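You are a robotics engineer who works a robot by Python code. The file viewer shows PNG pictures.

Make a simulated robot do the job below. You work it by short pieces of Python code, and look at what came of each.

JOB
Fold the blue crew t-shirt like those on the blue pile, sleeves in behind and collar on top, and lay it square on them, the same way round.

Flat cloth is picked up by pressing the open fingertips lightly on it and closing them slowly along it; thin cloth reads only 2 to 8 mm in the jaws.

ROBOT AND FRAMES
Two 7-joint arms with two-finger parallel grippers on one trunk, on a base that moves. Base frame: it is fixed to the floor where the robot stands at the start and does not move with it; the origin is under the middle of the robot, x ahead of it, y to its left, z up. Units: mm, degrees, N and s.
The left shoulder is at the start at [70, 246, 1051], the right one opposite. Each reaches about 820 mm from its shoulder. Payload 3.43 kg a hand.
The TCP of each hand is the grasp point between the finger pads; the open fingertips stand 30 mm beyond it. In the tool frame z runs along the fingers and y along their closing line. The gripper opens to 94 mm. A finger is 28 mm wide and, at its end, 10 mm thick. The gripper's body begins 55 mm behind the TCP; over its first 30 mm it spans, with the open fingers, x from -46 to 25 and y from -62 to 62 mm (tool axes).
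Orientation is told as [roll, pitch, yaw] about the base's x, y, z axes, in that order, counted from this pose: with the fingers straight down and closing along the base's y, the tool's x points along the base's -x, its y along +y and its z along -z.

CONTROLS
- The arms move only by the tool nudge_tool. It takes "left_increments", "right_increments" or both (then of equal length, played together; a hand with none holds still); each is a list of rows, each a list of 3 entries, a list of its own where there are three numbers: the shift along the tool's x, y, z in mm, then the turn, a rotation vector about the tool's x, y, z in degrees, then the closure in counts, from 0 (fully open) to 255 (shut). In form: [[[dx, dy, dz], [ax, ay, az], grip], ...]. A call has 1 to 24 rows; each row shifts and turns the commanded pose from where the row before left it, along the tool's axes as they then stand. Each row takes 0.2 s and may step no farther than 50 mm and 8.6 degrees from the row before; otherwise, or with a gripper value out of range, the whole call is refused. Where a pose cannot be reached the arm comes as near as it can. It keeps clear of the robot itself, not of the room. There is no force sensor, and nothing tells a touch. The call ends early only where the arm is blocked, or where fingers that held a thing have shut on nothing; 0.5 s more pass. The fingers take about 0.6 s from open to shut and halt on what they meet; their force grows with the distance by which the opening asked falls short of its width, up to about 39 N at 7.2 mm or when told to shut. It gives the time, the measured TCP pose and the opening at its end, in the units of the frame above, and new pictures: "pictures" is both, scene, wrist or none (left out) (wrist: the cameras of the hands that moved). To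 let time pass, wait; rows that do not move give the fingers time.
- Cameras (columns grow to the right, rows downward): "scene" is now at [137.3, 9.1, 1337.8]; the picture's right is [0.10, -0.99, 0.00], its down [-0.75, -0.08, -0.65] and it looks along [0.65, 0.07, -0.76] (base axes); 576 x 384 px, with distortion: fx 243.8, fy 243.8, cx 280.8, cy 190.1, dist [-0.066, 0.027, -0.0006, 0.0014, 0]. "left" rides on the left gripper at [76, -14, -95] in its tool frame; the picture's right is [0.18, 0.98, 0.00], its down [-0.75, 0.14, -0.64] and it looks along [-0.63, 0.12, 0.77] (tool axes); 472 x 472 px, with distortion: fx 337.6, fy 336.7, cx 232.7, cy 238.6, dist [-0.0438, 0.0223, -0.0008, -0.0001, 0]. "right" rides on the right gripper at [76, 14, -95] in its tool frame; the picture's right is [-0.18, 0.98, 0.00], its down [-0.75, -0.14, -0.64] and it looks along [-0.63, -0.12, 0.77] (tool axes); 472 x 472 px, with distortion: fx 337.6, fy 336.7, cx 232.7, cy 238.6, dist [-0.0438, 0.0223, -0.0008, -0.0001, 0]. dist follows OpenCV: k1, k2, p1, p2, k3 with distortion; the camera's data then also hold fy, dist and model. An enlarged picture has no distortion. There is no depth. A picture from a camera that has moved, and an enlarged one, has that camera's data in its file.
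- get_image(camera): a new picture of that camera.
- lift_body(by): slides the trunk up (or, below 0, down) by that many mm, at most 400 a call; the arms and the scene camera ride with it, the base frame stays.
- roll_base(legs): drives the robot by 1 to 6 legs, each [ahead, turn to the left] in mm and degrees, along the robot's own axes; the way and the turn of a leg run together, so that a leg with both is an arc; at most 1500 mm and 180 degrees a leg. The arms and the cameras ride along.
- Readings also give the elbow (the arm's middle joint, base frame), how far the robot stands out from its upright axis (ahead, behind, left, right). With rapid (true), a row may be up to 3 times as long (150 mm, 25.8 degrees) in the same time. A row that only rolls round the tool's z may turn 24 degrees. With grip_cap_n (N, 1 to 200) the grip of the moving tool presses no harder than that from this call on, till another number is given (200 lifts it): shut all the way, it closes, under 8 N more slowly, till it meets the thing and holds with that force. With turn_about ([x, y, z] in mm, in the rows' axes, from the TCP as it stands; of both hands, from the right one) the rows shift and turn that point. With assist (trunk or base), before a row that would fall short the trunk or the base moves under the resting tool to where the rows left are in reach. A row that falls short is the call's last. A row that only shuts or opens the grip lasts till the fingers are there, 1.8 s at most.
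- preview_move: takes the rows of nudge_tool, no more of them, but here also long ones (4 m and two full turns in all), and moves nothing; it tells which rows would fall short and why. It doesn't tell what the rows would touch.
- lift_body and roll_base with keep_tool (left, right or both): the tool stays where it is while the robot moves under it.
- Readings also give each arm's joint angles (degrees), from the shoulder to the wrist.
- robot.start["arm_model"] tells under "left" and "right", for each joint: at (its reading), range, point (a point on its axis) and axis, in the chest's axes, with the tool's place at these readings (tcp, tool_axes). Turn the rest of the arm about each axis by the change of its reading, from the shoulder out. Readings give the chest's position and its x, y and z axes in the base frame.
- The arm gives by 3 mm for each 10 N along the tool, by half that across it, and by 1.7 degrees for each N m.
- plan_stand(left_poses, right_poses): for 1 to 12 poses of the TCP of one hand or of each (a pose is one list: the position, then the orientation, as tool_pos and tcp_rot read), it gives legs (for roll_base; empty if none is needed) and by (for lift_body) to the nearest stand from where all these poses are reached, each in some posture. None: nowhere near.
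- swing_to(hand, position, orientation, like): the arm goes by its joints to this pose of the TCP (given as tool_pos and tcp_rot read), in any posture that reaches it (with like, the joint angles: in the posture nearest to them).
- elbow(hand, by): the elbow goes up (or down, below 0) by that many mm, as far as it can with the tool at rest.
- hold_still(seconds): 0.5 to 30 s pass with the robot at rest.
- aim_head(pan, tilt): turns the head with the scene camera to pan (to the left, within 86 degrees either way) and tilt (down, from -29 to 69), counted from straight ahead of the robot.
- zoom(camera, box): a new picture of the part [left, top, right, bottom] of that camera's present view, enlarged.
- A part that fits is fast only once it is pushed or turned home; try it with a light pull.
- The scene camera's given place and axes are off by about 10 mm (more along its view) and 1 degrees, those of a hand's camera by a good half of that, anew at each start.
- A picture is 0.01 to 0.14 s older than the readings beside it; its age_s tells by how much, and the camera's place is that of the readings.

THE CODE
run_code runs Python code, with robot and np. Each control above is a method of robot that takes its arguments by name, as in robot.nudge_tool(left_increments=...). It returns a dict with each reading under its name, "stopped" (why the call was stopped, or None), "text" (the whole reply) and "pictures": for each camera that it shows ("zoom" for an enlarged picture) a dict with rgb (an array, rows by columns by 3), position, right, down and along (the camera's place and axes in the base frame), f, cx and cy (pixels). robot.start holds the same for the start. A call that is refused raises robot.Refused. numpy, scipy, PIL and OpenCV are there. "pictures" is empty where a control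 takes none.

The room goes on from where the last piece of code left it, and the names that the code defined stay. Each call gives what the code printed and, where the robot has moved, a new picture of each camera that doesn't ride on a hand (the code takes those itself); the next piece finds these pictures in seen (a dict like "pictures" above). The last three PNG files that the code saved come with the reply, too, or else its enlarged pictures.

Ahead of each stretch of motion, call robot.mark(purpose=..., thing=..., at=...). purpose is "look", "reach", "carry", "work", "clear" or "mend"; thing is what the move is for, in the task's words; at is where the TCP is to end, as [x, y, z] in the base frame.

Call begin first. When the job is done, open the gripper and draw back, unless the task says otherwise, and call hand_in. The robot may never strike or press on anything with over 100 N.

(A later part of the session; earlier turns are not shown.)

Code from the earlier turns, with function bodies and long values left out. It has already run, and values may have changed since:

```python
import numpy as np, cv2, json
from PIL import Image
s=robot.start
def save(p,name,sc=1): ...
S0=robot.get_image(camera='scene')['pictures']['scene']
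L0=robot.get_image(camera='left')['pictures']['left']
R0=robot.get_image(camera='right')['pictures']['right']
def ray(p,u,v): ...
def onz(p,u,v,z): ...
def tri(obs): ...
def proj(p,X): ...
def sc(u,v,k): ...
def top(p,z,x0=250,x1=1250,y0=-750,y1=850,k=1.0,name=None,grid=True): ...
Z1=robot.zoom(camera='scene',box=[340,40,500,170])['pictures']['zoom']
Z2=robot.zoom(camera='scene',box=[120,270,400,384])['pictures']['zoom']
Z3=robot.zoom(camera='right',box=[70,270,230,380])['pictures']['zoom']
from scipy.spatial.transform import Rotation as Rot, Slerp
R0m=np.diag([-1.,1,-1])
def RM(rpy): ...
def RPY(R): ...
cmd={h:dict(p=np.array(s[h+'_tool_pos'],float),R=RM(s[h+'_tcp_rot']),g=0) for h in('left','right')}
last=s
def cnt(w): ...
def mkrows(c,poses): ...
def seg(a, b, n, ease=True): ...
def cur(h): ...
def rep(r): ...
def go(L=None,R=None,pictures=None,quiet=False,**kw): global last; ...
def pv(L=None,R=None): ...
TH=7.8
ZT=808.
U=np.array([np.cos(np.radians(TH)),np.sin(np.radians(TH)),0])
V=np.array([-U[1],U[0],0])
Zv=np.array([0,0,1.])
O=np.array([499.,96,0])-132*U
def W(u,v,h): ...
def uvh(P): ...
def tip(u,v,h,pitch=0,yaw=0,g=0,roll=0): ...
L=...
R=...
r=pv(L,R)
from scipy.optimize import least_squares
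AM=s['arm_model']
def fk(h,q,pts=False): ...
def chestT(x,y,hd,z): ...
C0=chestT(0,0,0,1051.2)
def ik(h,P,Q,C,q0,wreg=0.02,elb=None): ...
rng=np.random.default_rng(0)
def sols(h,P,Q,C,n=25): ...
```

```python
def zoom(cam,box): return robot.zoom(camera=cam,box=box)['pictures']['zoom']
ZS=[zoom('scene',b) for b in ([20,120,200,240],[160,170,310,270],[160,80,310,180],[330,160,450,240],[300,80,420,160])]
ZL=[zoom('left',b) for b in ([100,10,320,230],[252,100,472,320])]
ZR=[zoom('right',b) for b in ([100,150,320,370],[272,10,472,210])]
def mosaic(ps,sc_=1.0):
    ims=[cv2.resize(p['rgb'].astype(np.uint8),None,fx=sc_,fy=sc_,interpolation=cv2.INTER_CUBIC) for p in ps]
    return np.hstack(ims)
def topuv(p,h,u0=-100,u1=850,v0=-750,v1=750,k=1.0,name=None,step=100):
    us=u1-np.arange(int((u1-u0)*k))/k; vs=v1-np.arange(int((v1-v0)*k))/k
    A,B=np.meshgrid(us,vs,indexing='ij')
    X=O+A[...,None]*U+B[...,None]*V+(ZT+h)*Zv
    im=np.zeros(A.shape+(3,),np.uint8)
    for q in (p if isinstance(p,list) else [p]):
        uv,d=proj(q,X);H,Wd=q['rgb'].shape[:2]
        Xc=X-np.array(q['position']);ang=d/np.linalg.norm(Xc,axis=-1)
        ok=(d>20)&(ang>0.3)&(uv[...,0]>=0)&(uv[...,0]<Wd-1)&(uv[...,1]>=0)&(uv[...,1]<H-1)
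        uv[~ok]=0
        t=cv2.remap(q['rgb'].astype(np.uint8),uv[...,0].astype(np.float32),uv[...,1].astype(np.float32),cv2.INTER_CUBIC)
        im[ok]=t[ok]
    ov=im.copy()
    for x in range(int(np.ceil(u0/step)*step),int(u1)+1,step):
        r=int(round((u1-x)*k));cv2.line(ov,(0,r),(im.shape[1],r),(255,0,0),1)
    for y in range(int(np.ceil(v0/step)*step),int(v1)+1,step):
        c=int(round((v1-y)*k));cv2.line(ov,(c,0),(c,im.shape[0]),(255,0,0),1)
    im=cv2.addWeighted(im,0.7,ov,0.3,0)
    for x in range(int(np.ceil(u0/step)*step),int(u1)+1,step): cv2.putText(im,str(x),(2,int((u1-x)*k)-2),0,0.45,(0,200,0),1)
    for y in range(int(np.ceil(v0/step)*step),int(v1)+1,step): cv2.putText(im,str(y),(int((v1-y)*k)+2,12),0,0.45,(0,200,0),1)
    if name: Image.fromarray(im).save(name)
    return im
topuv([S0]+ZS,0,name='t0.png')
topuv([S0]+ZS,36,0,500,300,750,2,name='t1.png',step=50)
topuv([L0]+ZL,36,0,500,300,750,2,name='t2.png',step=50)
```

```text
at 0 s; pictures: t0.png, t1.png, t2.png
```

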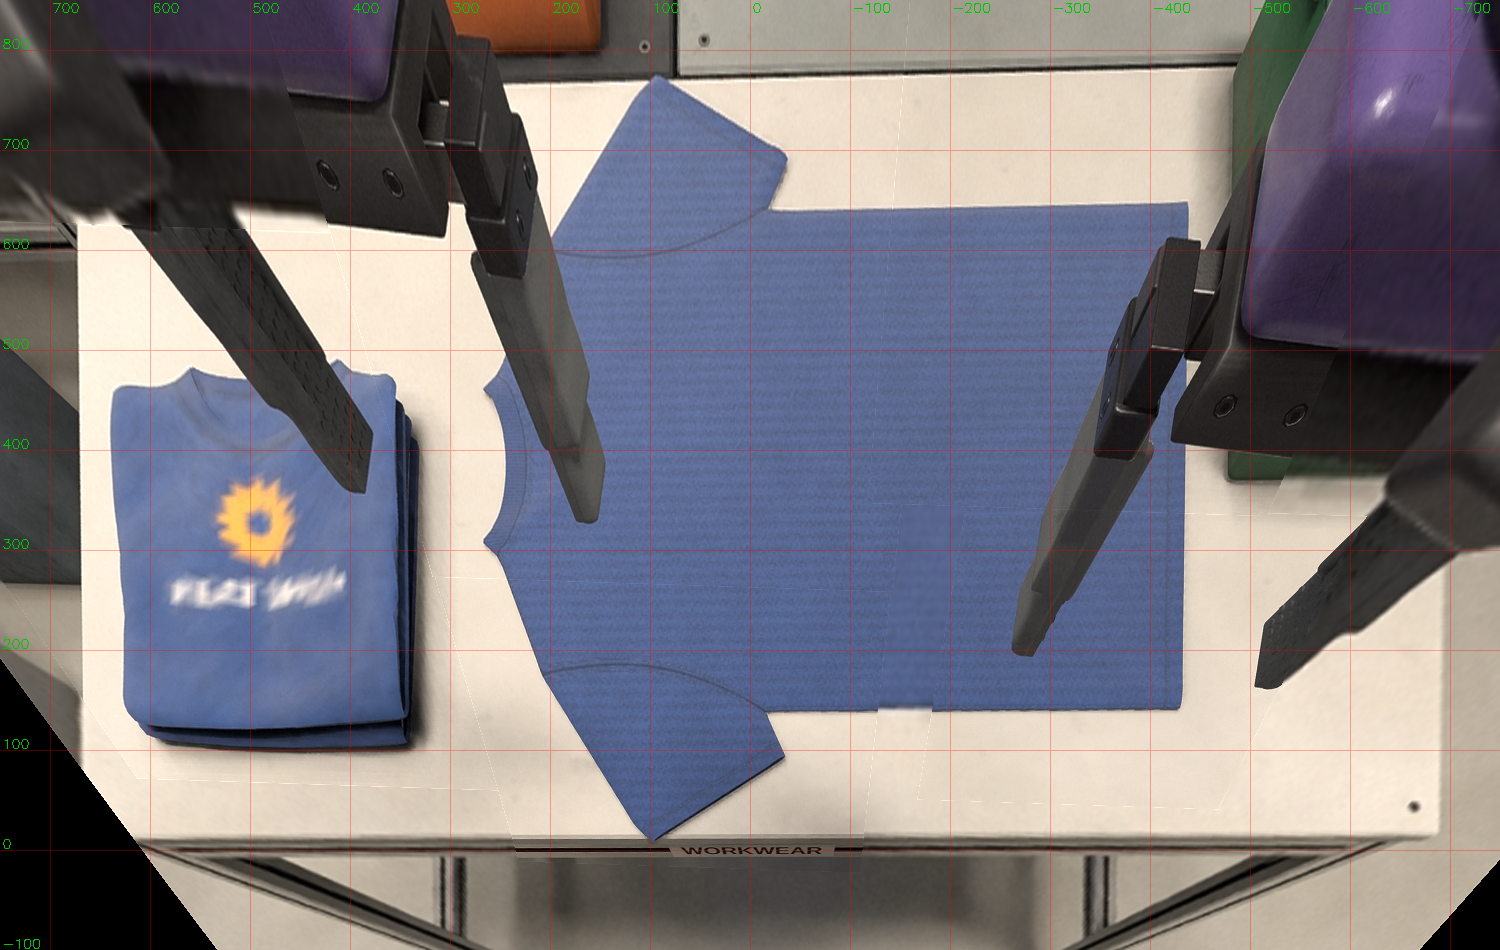

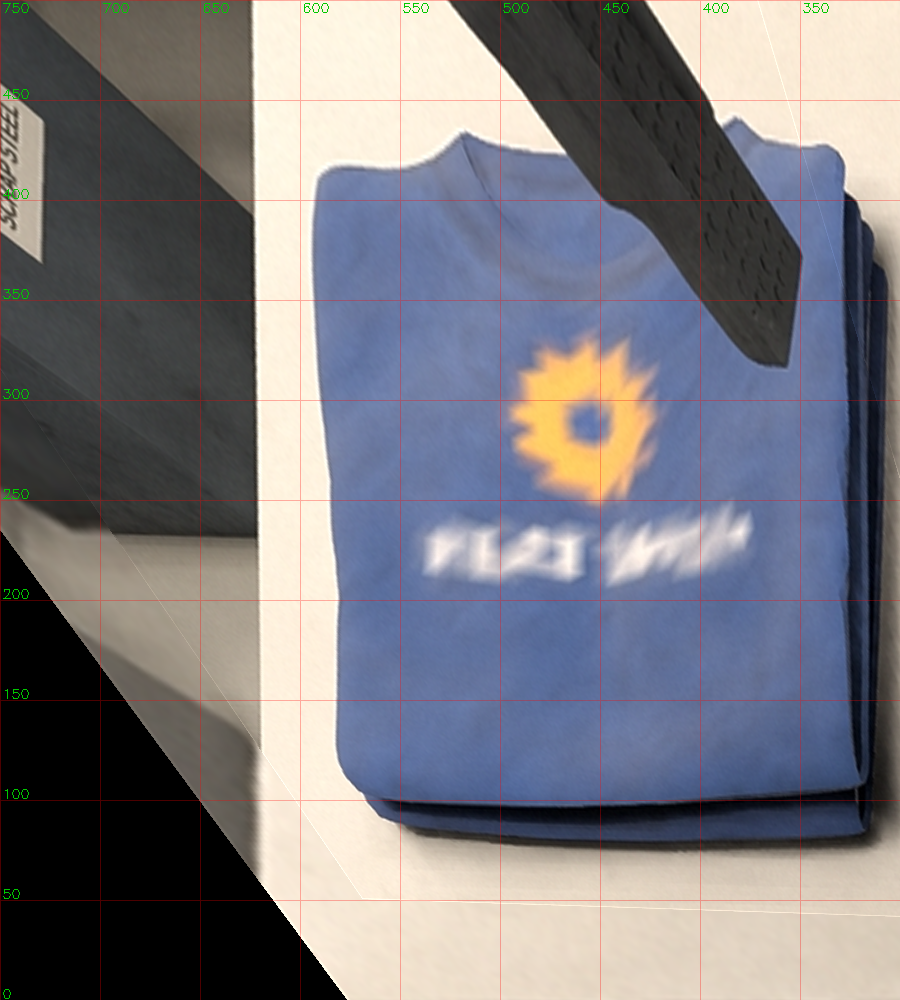

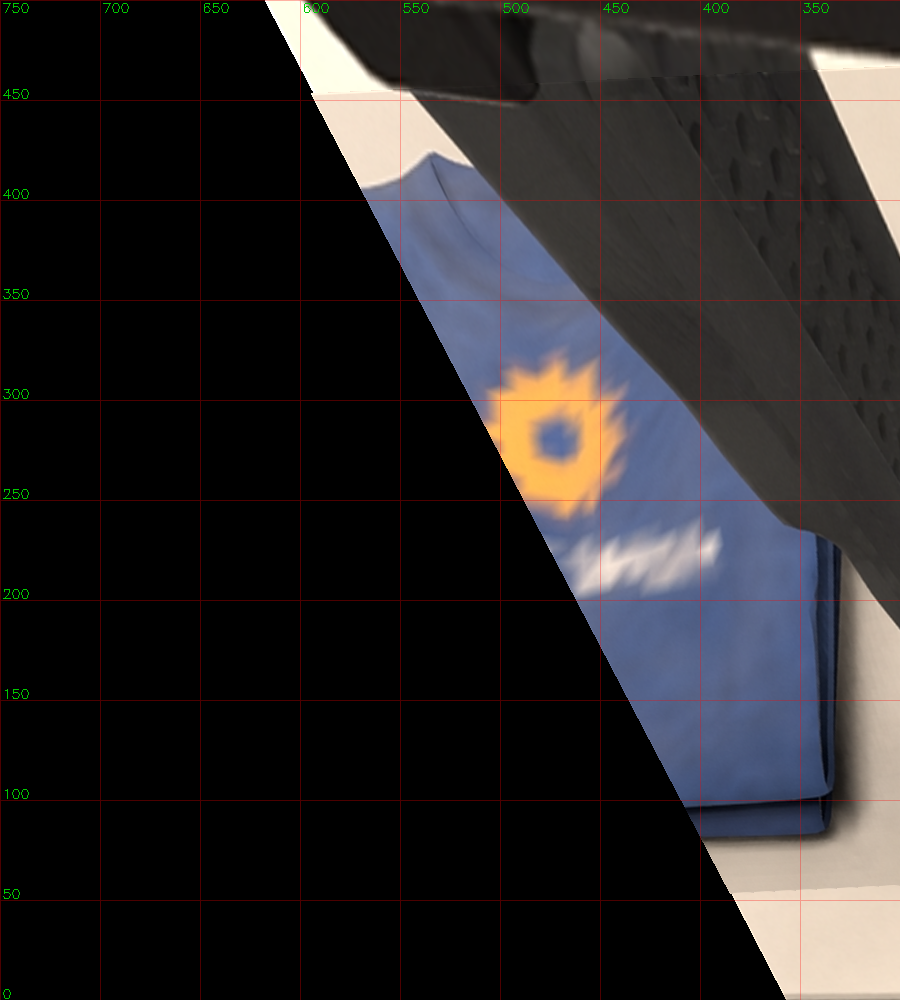

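```python
def path_rpy(p0,e0,g0,p1,e1,g1,n,ease=True):
    out=[]
    for i in range(1,n+1):
        t=i/n;te=0.4*t+0.6*(0.5-0.5*np.cos(np.pi*t)) if ease else t
        out.append((np.array(p0)*(1-te)+np.array(p1)*te,RM(np.array(e0)*(1-t)+np.array(e1)*t),int(round(g0*(1-t)+g1*t))))
    return out
def tipf(u,v,h,lean=0,g=0,yaw=180,leanv=0):
    # lean>0: wrist is farther from the robot (+u) than the tips; leanv>0: wrist is to the left (+v)
    R=Rot.from_rotvec(-U*np.radians(leanv)).as_matrix()@Rot.from_rotvec(V*np.radians(lean)).as_matrix()@RM([0,0,TH+yaw])
    return (W(u,v,h)-30*R[:,2],R,g)
G0=cnt(58)
aL=tipf(52,95,90,g=G0);aR=tipf(150,-368,90,g=G0)
AL=path_rpy(cmd['left']['p'],[0.1,0,0],0,aL[0],[0,0,TH+180],G0,23)
AR=path_rpy(cmd['right']['p'],[0.2,0.2,0],0,aR[0],[0,0,TH-180],G0,23)
L=[tipf(52,95,0),tipf(-40,95,80,10),tipf(-100,95,130,15),tipf(-30,95,180,10),tipf(55,95,190,5),tipf(160,95,150,10),tipf(250,95,25,20)]
R=[tipf(150,-368,0),tipf(50,-372,40),tipf(-15,-372,65),tipf(15,-372,90),tipf(55,-372,95),tipf(110,-372,70,15),tipf(150,-372,20,30)]
r=pv(AL,AR)
r=pv(AL[2::3]+[AL[-1]]+L,AR[2::3]+[AR[-1]]+R)
```

```text
every row is in reach
every row is in reach
at 0 s; pictures: scene
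```

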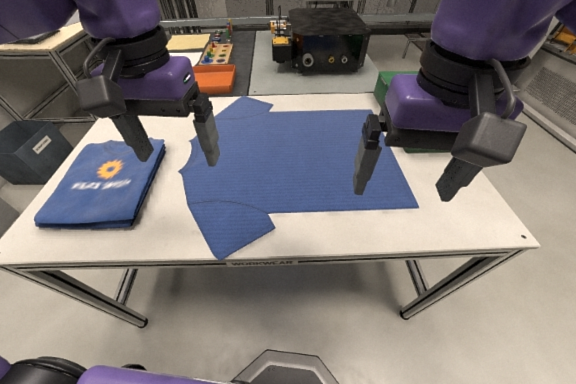

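```python
robot.mark(purpose='reach',thing='blue t-shirt, near sleeve and hem corner',at=[float(x) for x in tipf(52,95,0)[0]])
r=go(AL,AR,pictures='both')
L1,R1,S1=[r['pictures'][k] for k in('left','right','scene')]
Image.fromarray(mosaic([L1,R1],1.7)).save('w.png')
topuv(L1,0,-100,300,-150,350,2,name='t1.png',step=50);topuv(R1,0,-100,300,-600,-100,2,name='t2.png',step=50)
```

```text
left [406.7 179.  927.5] [0.0, -0.2, -172.4] w 58.1 err [-0.1 -0.3 -0.5] j [131.1, 52.1, 58.1, 123.4, 83.2, 94.8, 41.4] elb [229.0, 459.0, 1170.0]
right [ 566.9 -266.9  927.8] [-0.1, -0.2, -172.1] w 58.1 err [ 0.1 -0.7 -0.2] j [125.7, 40.4, 48.9, 84.6, 90.5, 93.7, -4.5] elb [272.0, -417.0, 1173.0]
stopped None t 5.3 base [-3.9, 3.2, -0.0] chest [0.1, -0.0, 1051.2]
at 5 s; pictures: scene, w.png, t1.png, t2.png
```

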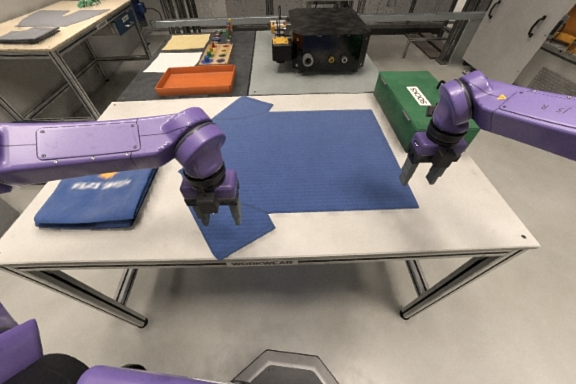

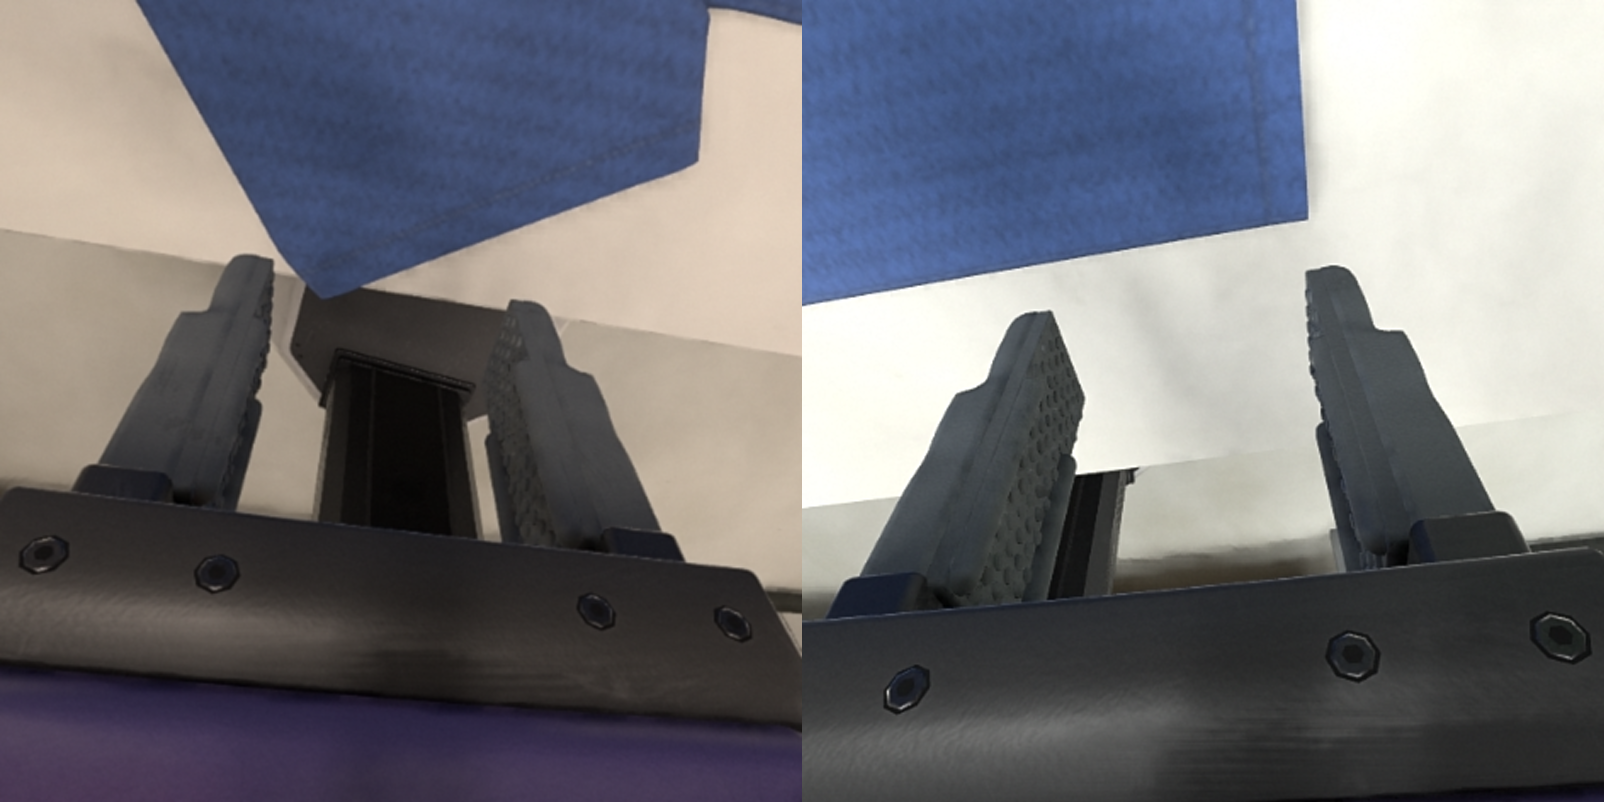

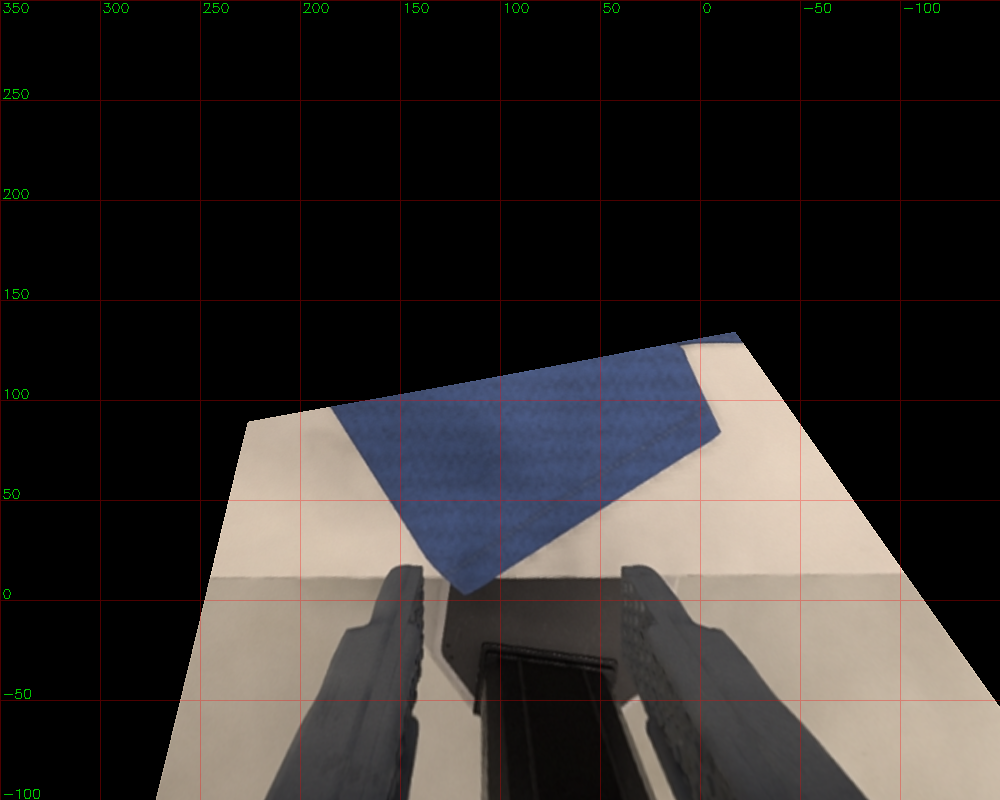

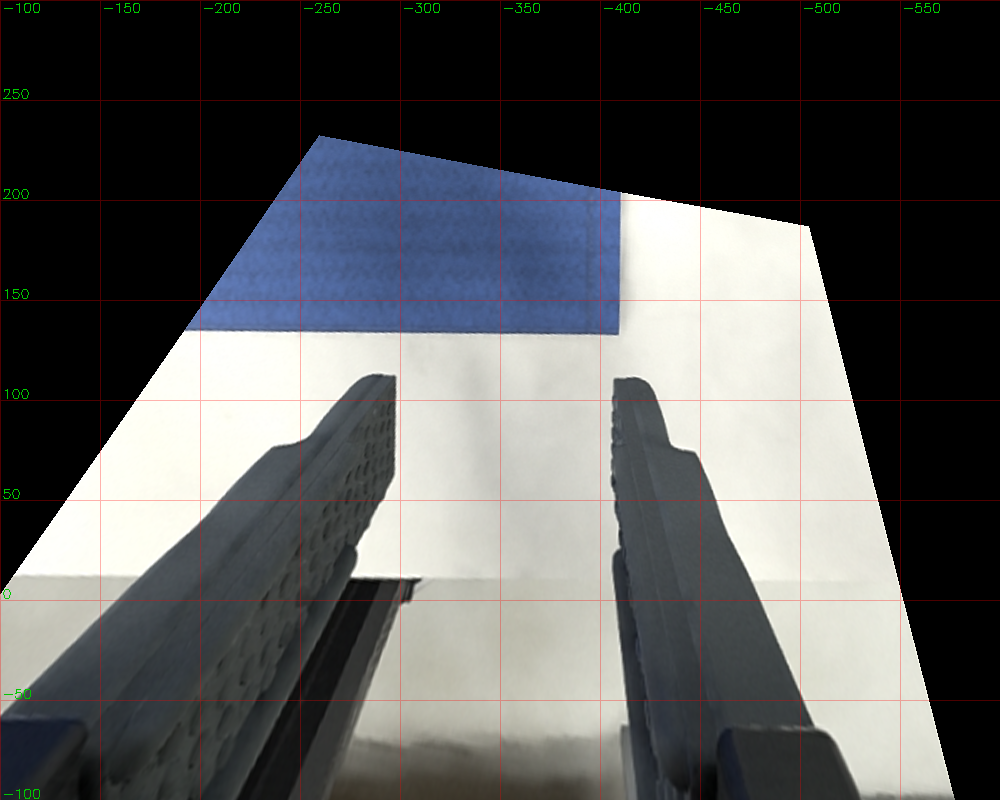

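```python
from scipy.ndimage import map_coordinates, gaussian_filter
ZS2=[zoom('scene',b) for b in ([310,90,460,220],[200,80,320,160])]
def bluemap(p):
    a=p['rgb'].astype(float);return (a[...,2]-a[...,0])/(a.sum(-1)/3+10), a.mean(-1)
edges=[((3,115),(85,-14)),((85,-14),(130,3)),((130,3),(133,-414)),((133,-414),(632,-414)),((632,-414),(630,0)),((630,0),(680,-17)),((680,-17),(762,113)),((748,128),(595,221)),((163,221),(20,135)),((285,265),(163,221))]
CAL={k:np.zeros(6) for k in('scene','left','right')}
def cal(p,name,c=None):
    c=CAL[name] if c is None else c
    B=np.array([p['right'],p['down'],p['along']]).T
    Uu,_,Vt=np.linalg.svd(B);B=Uu@Vt
    B2=B@Rot.from_rotvec(np.radians(c[:3])).as_matrix()
    q=dict(p);q['position']=np.array(p['position'])+B@c[3:];q['right'],q['down'],q['along']=B2.T
    return q
def rays(p,uv):
    uv=np.asarray(uv,float)
    if p.get('dist') is not None and np.any(p['dist']):
        K=np.array([[p['f'],0,p['cx']],[0,p.get('fy',p['f']),p['cy']],[0,0,1]])
        xy=cv2.undistortPoints(uv[:,None,:],K,np.array(p['dist']))[:,0]
    else: xy=(uv-[p['cx'],p['cy']])/[p['f'],p.get('fy',p['f'])]
    return xy
def back(p,xy,z):
    d=np.array(p['along'])+xy[:,:1]*np.array(p['right'])+xy[:,1:]*np.array(p['down'])
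    o=np.array(p['position']);t=(z-o[2])/d[:,2];X=o+d*t[:,None]
    return np.stack([(X-O)@U,(X-O)@V],-1),t
views=[('scene',q) for q in ZS+ZS2]+[('left',q) for q in [L0,L1]]+[('right',q) for q in [R0,R1]]
obs=[]
for vi,(nm,p) in enumerate(views):
    bl,lum=bluemap(p);H,Wd=lum.shape
    for ei,(a,b) in enumerate(edges):
        a=np.array(a,float);b=np.array(b,float);n=np.array([(b-a)[1],-(b-a)[0]]);n/=np.linalg.norm(n)
        if n@(np.array([380,-50])-(a+b)/2)>0 and ei not in(1,5): n=-n
        if ei in (1,5) and n[1]>0: n=-n
        pts=[]
        for t in np.linspace(0.15,0.85,max(5,int(np.linalg.norm(b-a)/12))):
            ss=np.arange(-26,26,0.25);Q=a+(b-a)*t+ss[:,None]*n
            uv,d=proj(p,O+Q[:,:1]*U+Q[:,1:]*V+ZT*Zv)
            if d.min()<30 or uv.min()<1 or uv[:,0].max()>Wd-2 or uv[:,1].max()>H-2: continue
            B=map_coordinates(bl,[uv[:,1],uv[:,0]],order=1);Lm=map_coordinates(lum,[uv[:,1],uv[:,0]],order=1)
            idx=np.where((Lm[:-1]<145)&(Lm[1:]>=145))[0]
            idx=[i for i in idx if 20<i<len(ss)-20 and B[i-20]>0.3 and Lm[i+19]>165]
            if len(idx)==1: pts.append(uv[idx[0]]*0.5+uv[idx[0]+1]*0.5)
        if len(pts)>=3: obs.append((vi,ei,rays(p,pts)))
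print([(o[0],o[1],len(o[2])) for o in obs])
def unpack(x): return {'scene':x[0:6],'left':x[6:12],'right':x[12:18]},x[18],x[19:].reshape(-1,2)
def eline(ei,e):
    a,b=[np.array(k,float) for k in edges[ei]];n=np.array([(b-a)[1],-(b-a)[0]]);n/=np.linalg.norm(n)
    a=a+n*e[0];b=b+n*e[1];n=np.array([(b-a)[1],-(b-a)[0]]);return a,b,n/np.linalg.norm(n)
def res(x):
    C,z,E=unpack(x);out=[]
    for vi,ei,xy in obs:
        nm,p=views[vi];Q,t=back(cal(p,nm,C[nm]),xy,z);a,b,n=eline(ei,E[ei])
        out.append((Q-a)@n/(0.4+t/600)/np.sqrt(len(xy)/3))
    out+=[C['scene']/[.7,.7,.7,6,6,10],C['left']/[.4,.4,.4,3,3,5],C['right']/[.4,.4,.4,3,3,5],E.ravel()/30]
    return np.concatenate(out)
x0=np.zeros(19+2*len(edges));x0[18]=808
sol=least_squares(res,x0,loss='soft_l1');C,z,E=unpack(sol.x)
cov=np.linalg.inv(sol.jac.T@sol.jac)
print({k:v.round(2) for k,v in C.items()},z,np.sqrt(cov[18,18]),np.sqrt(np.mean(sol.fun**2)))
for ei in range(len(edges)): print(ei,[k.round(1) for k in eline(ei,E[ei])[:2]])
```

```text
[(0, 8, 5), (0, 9, 10), (1, 0, 10), (1, 2, 8), (1, 8, 13), (1, 9, 10), (2, 4, 14), (2, 5, 3), (2, 7, 13), (3, 2, 19), (3, 3, 16), (4, 3, 7), (4, 4, 24), (5, 3, 15), (5, 4, 21), (6, 4, 19), (6, 5, 3), (6, 7, 13), (7, 0, 12), (7, 1, 5), (7, 2, 14), (7, 8, 13), (7, 9, 9), (8, 0, 10), (8, 8, 5), (9, 0, 8), (9, 1, 5), (9, 2, 31), (9, 3, 34), (10, 2, 17)]
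{'scene': array([ -0.48,  -0.58,   0.26, -10.94,   0.17,  -6.39]), 'left': array([-0.14,  0.14, -0.17,  2.76, -0.35, -2.62]), 'right': array([ 0.24,  0.33, -0.53,  0.99, -0.93,  0.73])} 804.9112078882708 5.958945356235872 0.17847508843537044
0 [array([  1.3, 113.9]), array([ 83.9, -14.7])]
1 [array([ 86.3, -17.4]), array([130. ,   2.9])]
2 [array([133.,   3.]), array([ 133.6, -414. ])]
3 [array([ 133. , -414.4]), array([ 632., -415.])]
4 [array([ 634.4, -414. ]), array([631.8,   0. ])]
5 [array([631.3,   3.7]), array([678.7, -21. ])]
6 [array([680., -17.]), array([762., 113.])]
7 [array([750.7, 132.5]), array([598.4, 226.6])]
8 [array([161.2, 224. ]), array([ 19.8, 135.3])]
9 [array([282.9, 270.8]), array([161.2, 225.9])]
at 5 s; pictures: 031_zoom.png, 032_zoom.png
```

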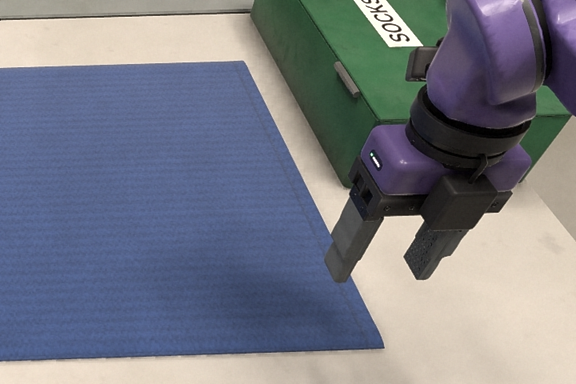

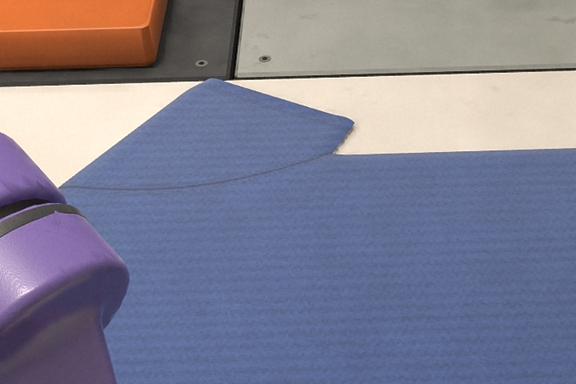

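```python
FZ=[zoom('left',[110,135,210,235]),zoom('left',[260,155,360,255]),zoom('right',[90,165,190,265]),zoom('right',[260,140,360,240])]
def toolT(r,h): return np.array(r[h+'_tool_pos']),RM(r[h+'_tcp_rot'])
ims=[]
for p,h in zip(FZ,['left','left','right','right']):
    T,Q=toolT(last,h);w=last[h+'_gripper_width'];im=np.clip(255*(p['rgb']/255.)**0.6,0,255).astype(np.uint8).copy()
    im=cv2.resize(im,None,fx=1.5,fy=1.5,interpolation=cv2.INTER_CUBIC)
    for sx in(-14,14):
        for sy in(-1,1):
            uv,_=proj(cal(p,h,C[h]),T+Q@np.array([sx,sy*w/2,30]));uv=(uv+.5)*1.5-.5
            cv2.circle(im,(int(uv[0]),int(uv[1])),3,(255,0,0),-1)
    ims.append(im)
Image.fromarray(np.vstack([np.hstack(ims[:2]),np.hstack(ims[2:])])).save('f.png')
```

```text
at 5 s; pictures: f.png
```

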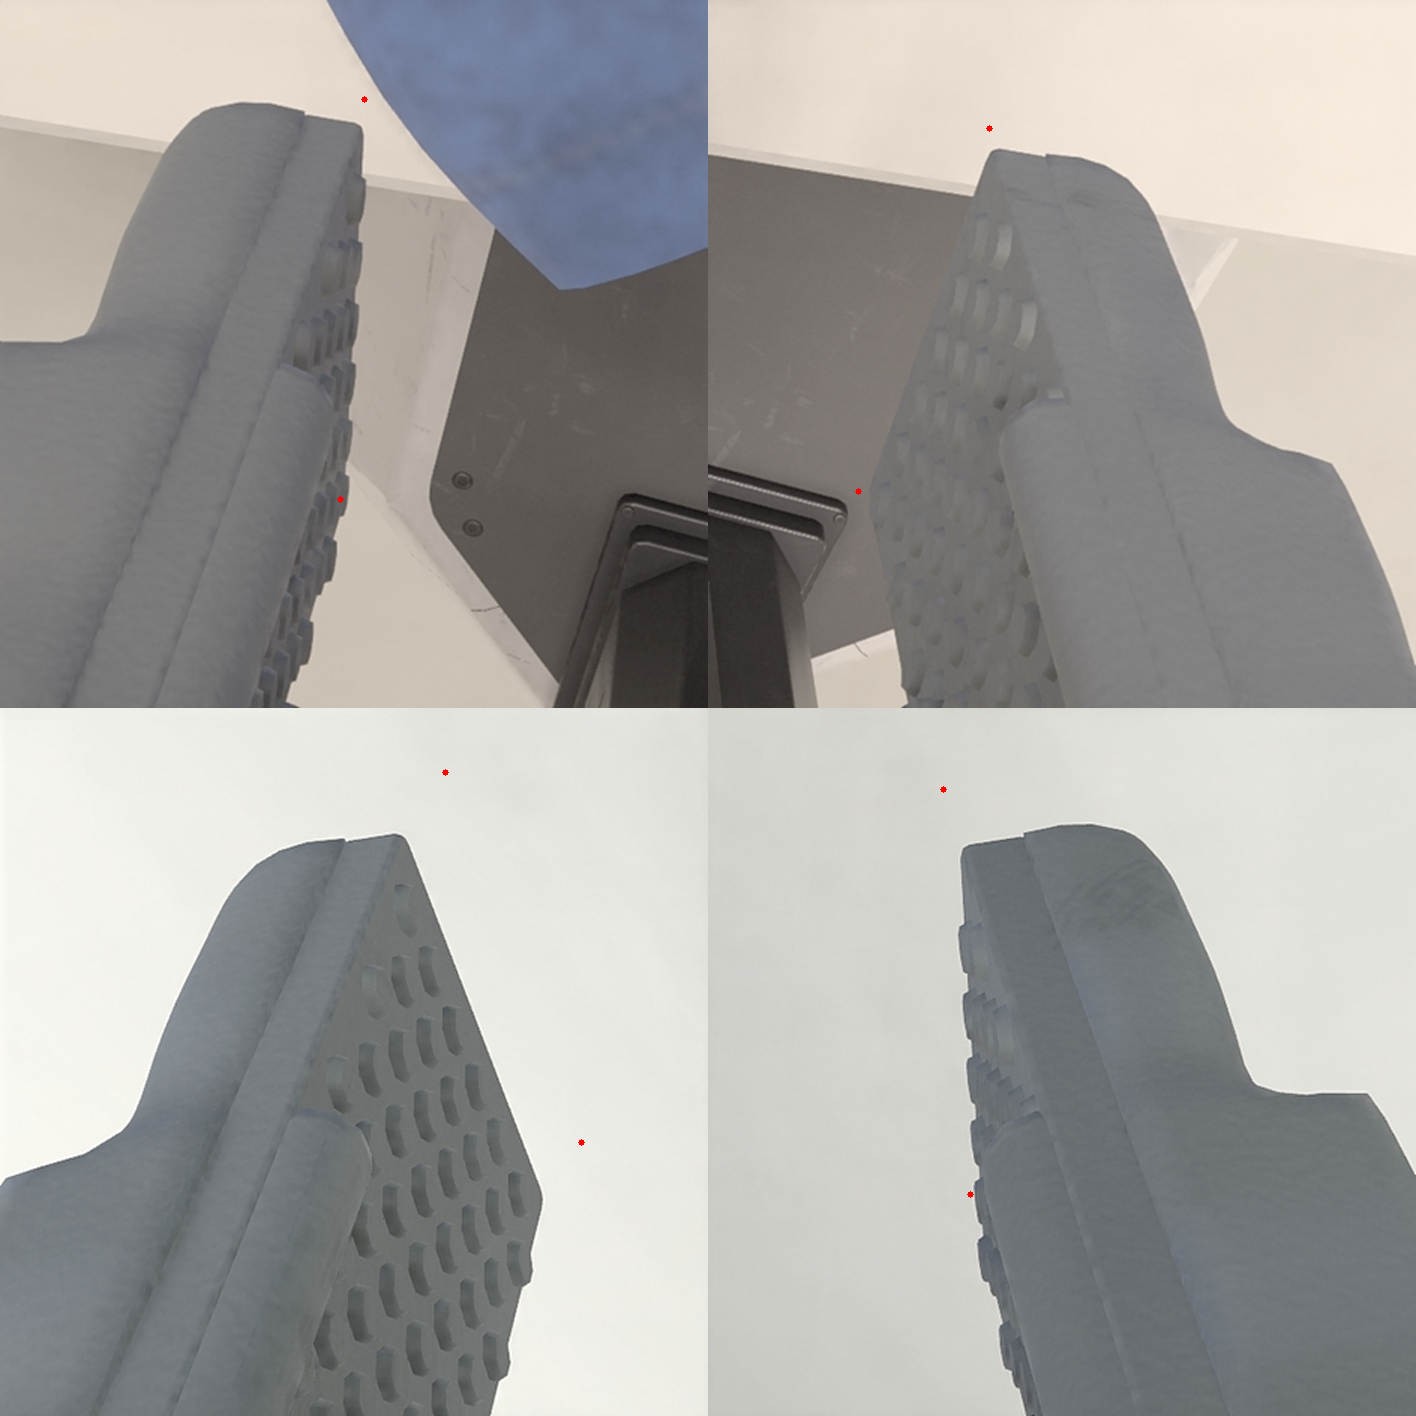

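```python
fobs=[]
r1=last
for p,h,r_,sx,sy,uv,k,sg in [(FZ[0],'left',r1,1,-1,(364,124),1.5,2),(FZ[1],'left',r1,1,1,(286,147),1.5,2),(FZ[1],'left',r1,-1,1,(161,503),1.5,3),
   (FZ[2],'right',r1,1,-1,(403,125),1.5,2),(FZ[2],'right',r1,-1,-1,(543,488),1.5,3),(FZ[3],'right',r1,1,1,(253,138),1.5,2),
   (L0,'left',s,1,-1,(234,292),2,.8),(L0,'left',s,1,1,(679,366),2,.8),(L0,'left',s,-1,-1,(237,398),2,1.5),(L0,'left',s,-1,1,(638,462),2,1),
   (R0,'right',s,1,-1,(210,379),2,.8),(R0,'right',s,1,1,(687,303),2,.8),(R0,'right',s,-1,-1,(258,479),2,1),(R0,'right',s,-1,1,(683,422),2,1.5)]:
    fobs.append((p,h,r_,sx,sy,np.array(sc(*uv,k)),sg))
def res2(x):
    C,z,E=unpack(x[:-2]);out=[res(x[:-2]),[(x[-2]-0.6)/0.4,(x[-1]-14)/0.5]]
    for p,h,r_,sx,sy,uv,sg in fobs:
        T,Q=toolT(r_,h);w=r_[h+'_gripper_width']
        out.append((proj(cal(p,h,C[h]),T+Q@np.array([sx*x[-1],sy*(w/2+x[-2]),30]))[0]-uv)/sg)
    return np.concatenate(out)
sol2=least_squares(res2,np.r_[sol.x,0.6,14],loss='soft_l1');C,z,E=unpack(sol2.x[:-2])
cov=np.linalg.inv(sol2.jac.T@sol2.jac)
print({k:v.round(2) for k,v in C.items()},z,np.sqrt(cov[18,18]),sol2.x[-2:],sol2.fun[-28:].round(1))
for ei in range(len(edges)): print(ei,[k.round(1) for k in eline(ei,E[ei])[:2]])
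CAL.update(C)
save(zoom('left',[150,140,330,320]),'z1.png',1.5)
```

```text
{'scene': array([-0.56, -0.75,  0.1 , -9.92,  1.53, -3.02]), 'left': array([-0.1 ,  0.25, -0.05,  2.14, -0.56, -3.92]), 'right': array([ 0.  ,  0.48, -0.63,  1.52, -5.39,  6.  ])} 802.438255895266 2.646795977275745 [ 0.56249842 13.43668263] [ 0.  -1.6  0.6 -0.2  0.4 -2.7 -0.6 -0.6 -0.5 -0.8 -1.2 -0.7 -0.3  3.6 -1.1  4.2 -0.   2.7 -1.4  1.9  3.8  2.1  2.9  3.7  2.6  1.   1.3  0.4]
0 [array([  0.8, 113.6]), array([ 83.4, -15. ])]
1 [array([ 86.3, -17.5]), array([130.1,   2.8])]
2 [array([132.3,   3. ]), array([ 134.4, -414. ])]
3 [array([ 133., -412.]), array([ 632. , -411.1])]
4 [array([ 632.5, -414. ]), array([628.7,  -0. ])]
5 [array([631.6,   4.6]), array([679. , -19.9])]
6 [array([680., -17.]), array([762., 113.])]
7 [array([750.7, 132.5]), array([598.2, 226.2])]
8 [array([160.7, 224.8]), array([ 19.4, 136. ])]
9 [array([282.5, 272. ]), array([160.9, 226.8])]
at 5 s; pictures: z1.png
```

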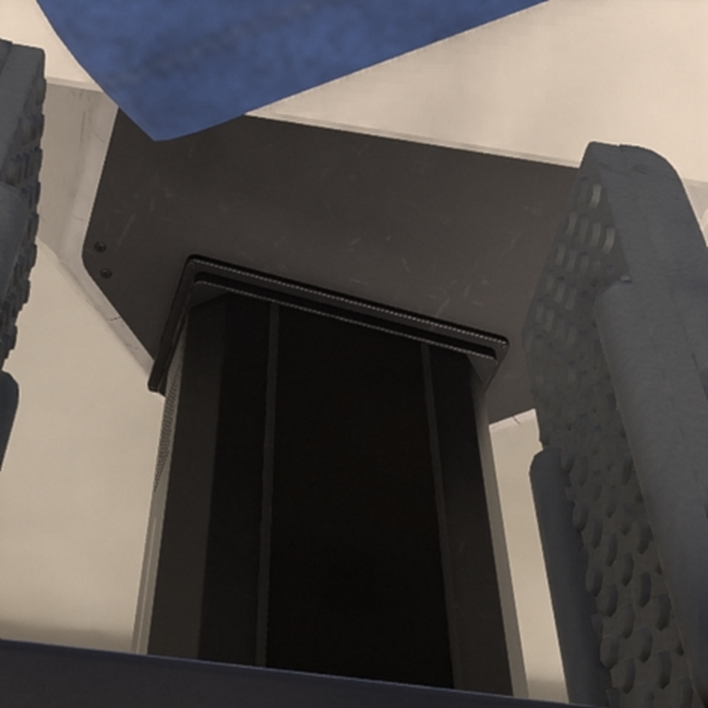

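```python
ZT=802.
bL=tipf(47,102,2,g=G0);bR=tipf(150,-367,2,g=G0)
r=go(seg(cur('left'),bL,6),seg(cur('right'),bR,6))
zz=zoom('left',[150,140,330,320])
```

```text
left [401.2 185.2 834.2] [0.1, -0.2, -172.4] w 58.1 err [ 0.3 -0.3  0.2] j [121.0, 52.4, 52.3, 126.1, 74.9, 82.5, 49.8] elb [247.0, 461.0, 1136.0]
right [ 567.  -265.7  834.3] [0.0, -0.2, -172.1] w 58.1 err [ 0.4 -0.5  0.3] j [115.4, 40.8, 48.7, 85.7, 88.9, 81.9, 2.4] elb [289.0, -419.0, 1134.0]
stopped None t 7.1 base [-3.9, 3.2, -0.0] chest [0.1, -0.0, 1051.2]
at 7 s; pictures: scene, 039_zoom.png
```

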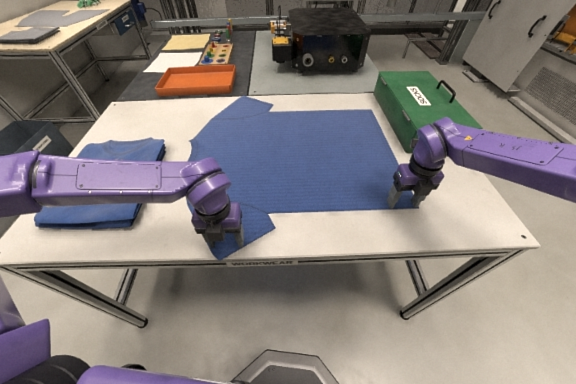

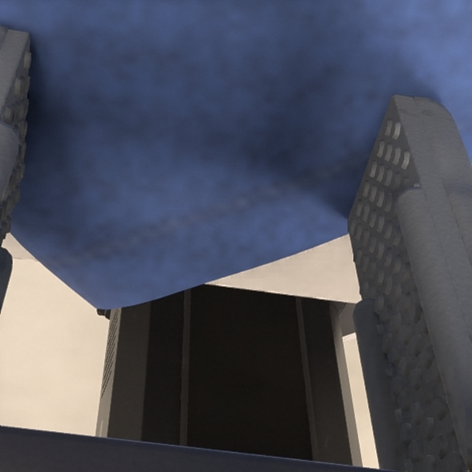

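```python
r=go([tipf(47,102,-1,g=G0)],[tipf(150,-367,-1,g=G0)],pictures='wrist')
Image.fromarray(mosaic([r['pictures']['left'],r['pictures']['right']],1.7)).save('w.png')
```

```text
left [401.1 185.1 832.6] [0.1, -0.1, -172.4] w 58.1 err [ 0.2 -0.4  1.6] j [120.8, 52.4, 52.2, 126.0, 74.7, 82.2, 50.0] elb [247.0, 461.0, 1136.0]
right [ 566.9 -265.7  832.7] [0.0, -0.1, -172.1] w 58.1 err [ 0.3 -0.5  1.7] j [115.2, 40.8, 48.7, 85.7, 88.9, 81.6, 2.5] elb [290.0, -418.0, 1133.0]
stopped None t 7.6 base [-3.9, 3.2, -0.0] chest [-0.3, -0.0, 1051.3]
at 8 s; pictures: scene, w.png
```

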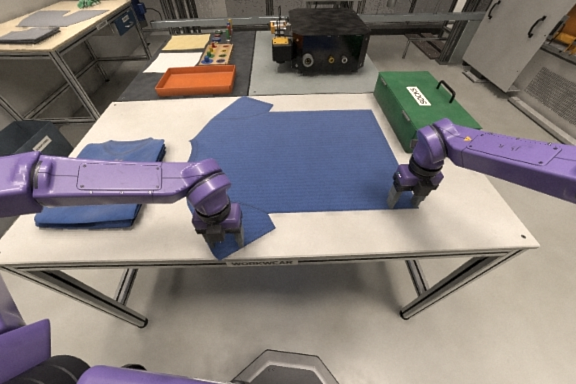

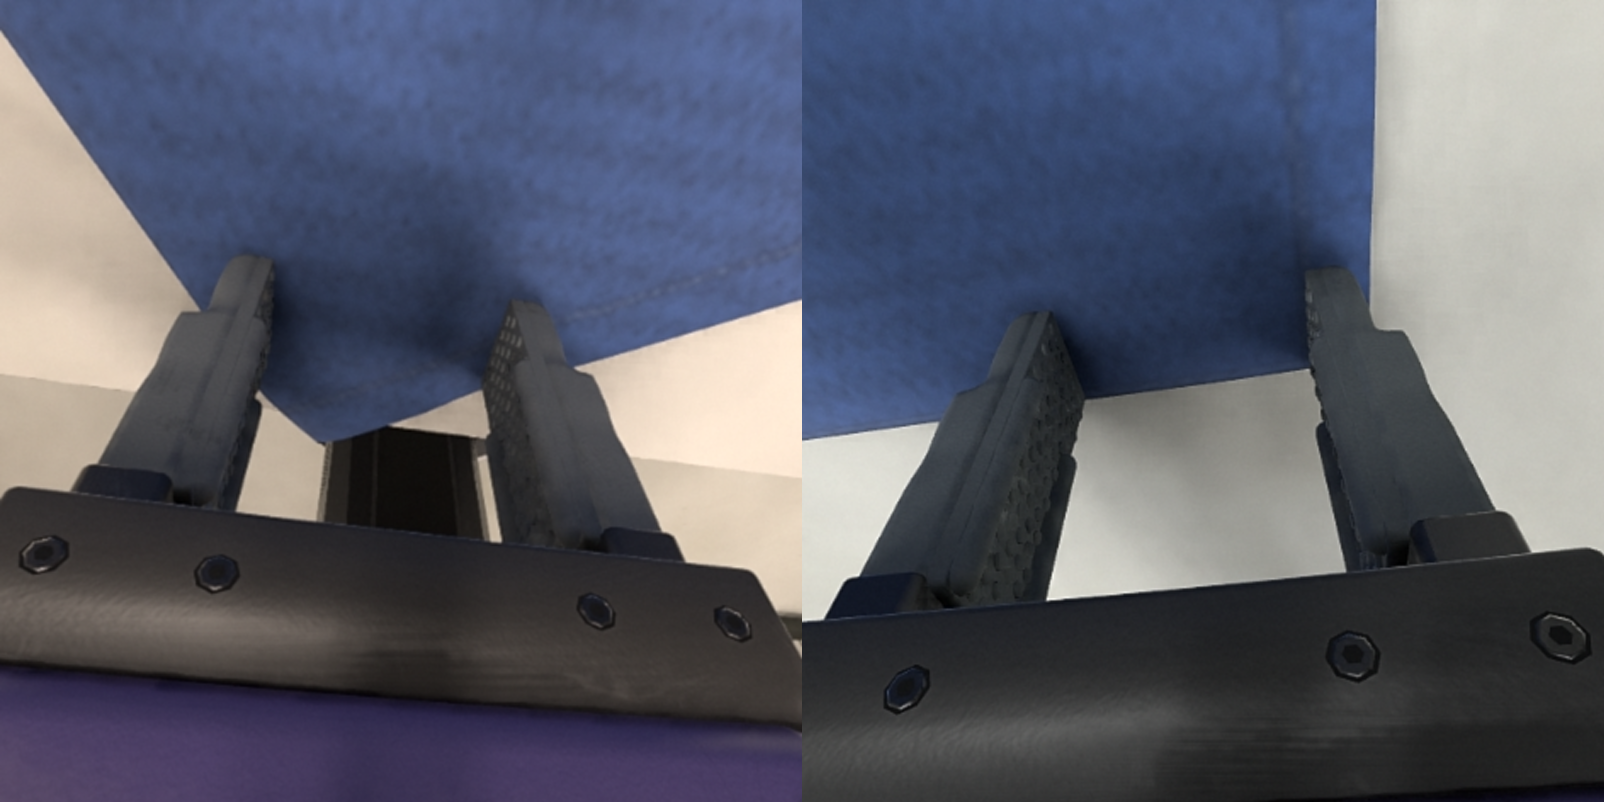

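```python
def closing(f,w0,n=7):
    # f(t)->pose; widths from w0 to 13 and then shut
    out=[]
    for i in range(1,n+1):
        w=w0+(13-w0)*i/n;p,R,_=f((w0-w)/(w0-4));out.append((p,R,cnt(w)))
    p,R,_=f(1.0);out+=[(p,R,255),(p,R,255)]
    return out
r=go(closing(lambda t:tipf(47,102-15*t,-1),58),closing(lambda t:tipf(150,-367+26*t,-1),58),pictures='wrist')
Image.fromarray(mosaic([r['pictures']['left'],r['pictures']['right']],1.7)).save('w.png')
def szoom(box,name='z.png',k=2):
    p=zoom('scene',box);save(p,name,k);return p
szoom([150,130,450,280])
```

```text
left [402.7 170.3 832.5] [0.1, -0.1, -172.2] w 4.1 err [-0.3 -0.4  1.5] j [119.5, 49.4, 53.8, 125.0, 75.5, 81.7, 52.2] elb [258.0, 451.0, 1138.0]
right [ 563.  -240.2  832.6] [0.3, 0.3, -172.2] w 4.3 err [-0.1 -0.8  1.6] j [115.7, 38.1, 48.5, 87.3, 89.7, 80.0, 6.8] elb [296.0, -407.0, 1138.0]
stopped None t 10.2 base [-3.9, 3.2, -0.0] chest [-0.6, -0.0, 1051.3]
at 10 s; pictures: scene, w.png, z.png
```

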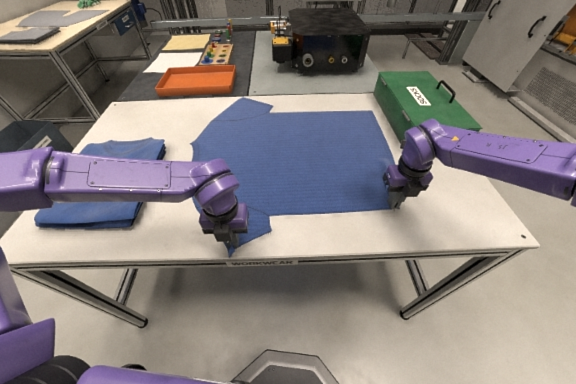

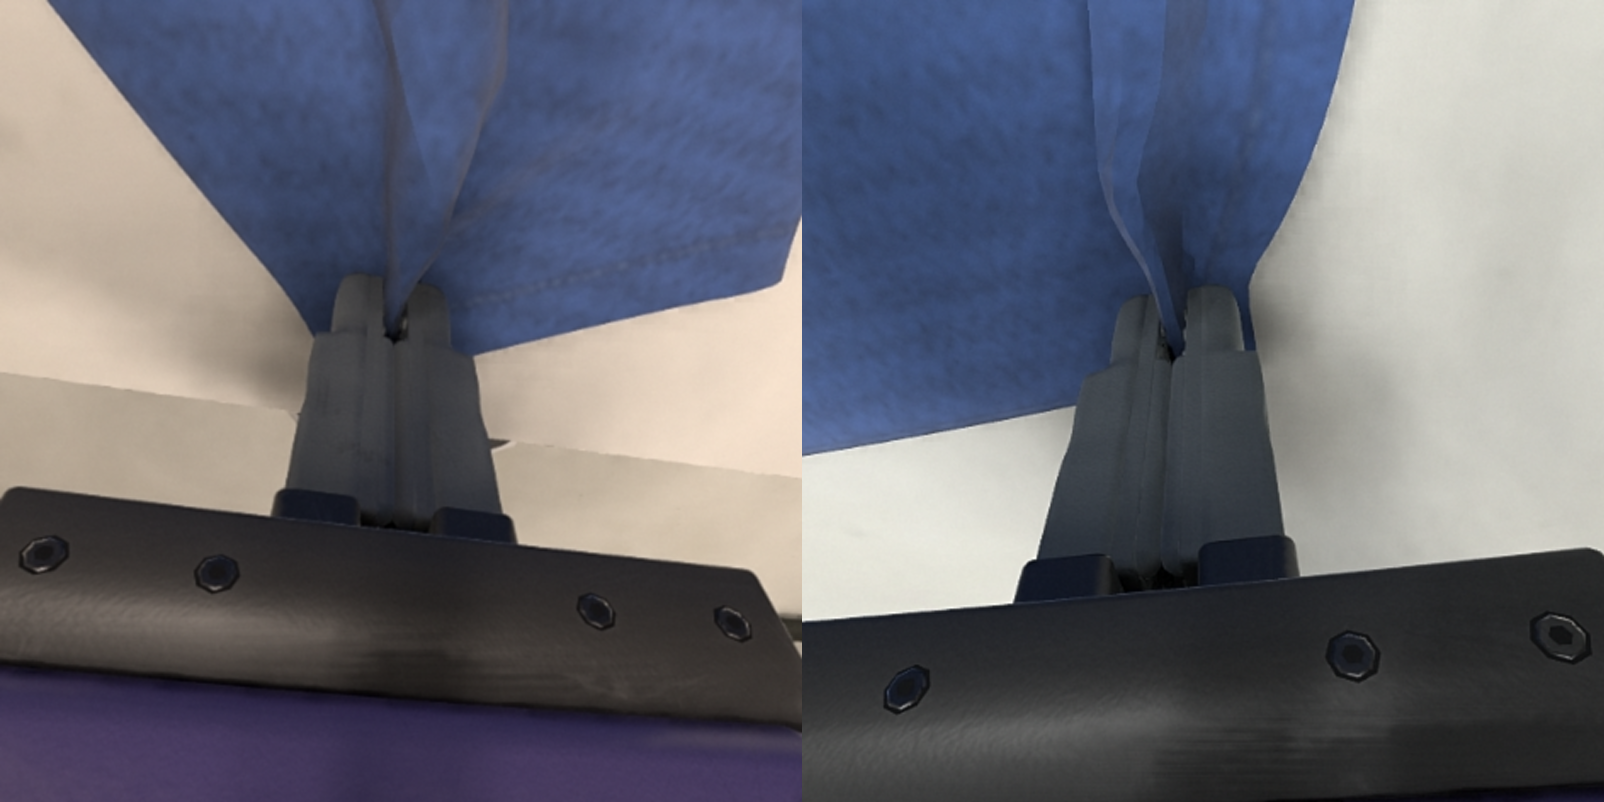

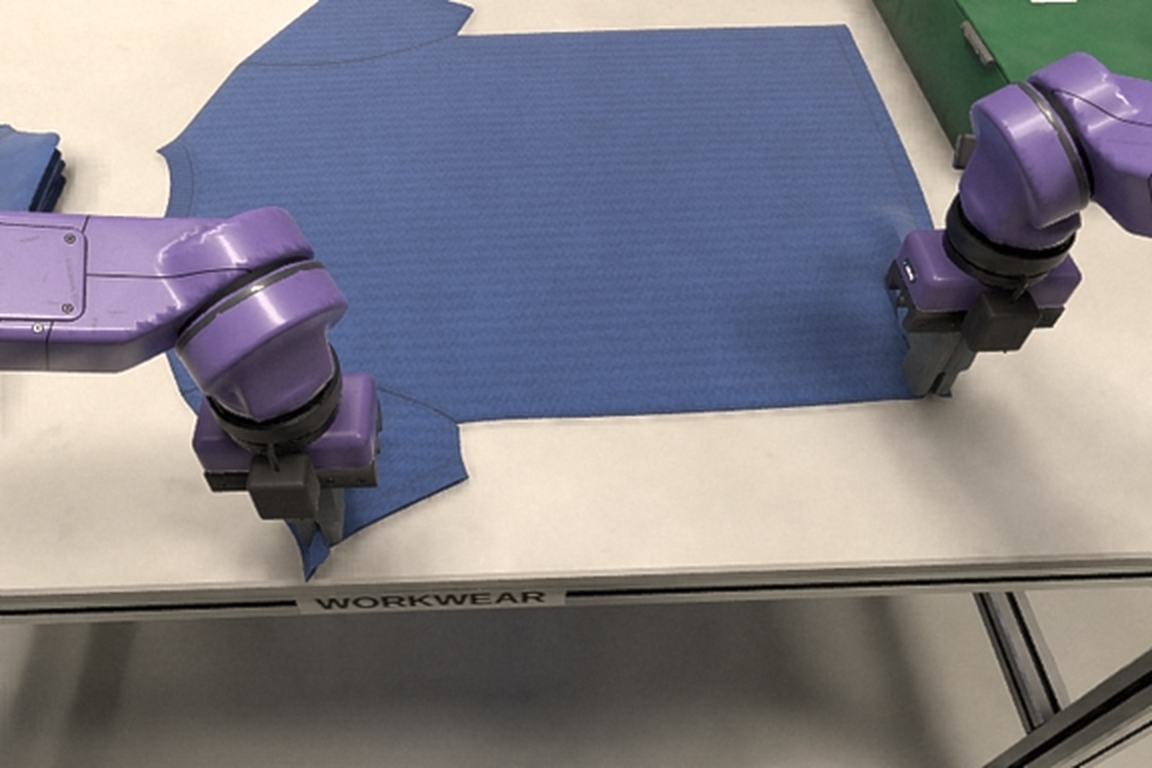

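```python
from scipy.interpolate import PchipInterpolator
def spl(keys,n,ease=0.6):
    # keys: rows of parameters; evenly paced by chord length of first three
    K=np.array(keys,float);d=np.r_[0,np.cumsum(np.linalg.norm(np.diff(K[:,:3],axis=0),axis=1)+1e-3)];d/=d[-1]
    f=PchipInterpolator(d,K);t=np.arange(1,n+1)/n;t=(1-ease)*t+ease*(0.5-0.5*np.cos(np.pi*t))
    return f(np.clip(t,0,1))
vL,vR=87,-341
K=spl([[47,vL,-1,0, 150,vR,-1,0],[35,vL,25,2, 138,vR,15,0],[-30,vL,75,10, 62,vR,38,0],[-100,vL,108,20, -14,vR,54,0]],12)
L=[tipf(*k[:4],g=255) for k in K];R=[tipf(*k[4:],g=255) for k in K]
r=pv(L,R)
if 'every row' in r['text']:
    robot.mark(purpose='work',thing='blue t-shirt, draw it near and fold the near side in',at=[float(x) for x in L[-1][0]])
    r=go(L,R,pictures='both')
    Image.fromarray(mosaic([r['pictures']['left'],r['pictures']['right']],1.7)).save('w.png')
    p=szoom([130,90,460,330])
    topuv([cal(r['pictures']['scene'],'scene'),cal(p,'scene')],0,name='t0.png')
```

```text
every row is in reach
left [267.4 152.4 937.6] [-0.1, -20.1, -172.4] w 4.0 err [-0.1  0.3 -0.6] j [130.8, 56.5, 63.8, 137.8, 99.9, 101.1, 48.1] elb [216.0, 473.0, 1160.0]
right [ 400.7 -261.5  886. ] [0.2, 0.1, -172.1] w 4.3 err [0.1 0.2 0. ] j [142.1, 64.4, 38.4, 127.6, 77.5, 90.9, 17.0] elb [175.0, -499.0, 1149.0]
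stopped None t 13.2 base [-3.9, 3.2, -0.0] chest [0.2, -0.0, 1051.2]
at 13 s; pictures: scene, w.png, z.png, t0.png
```

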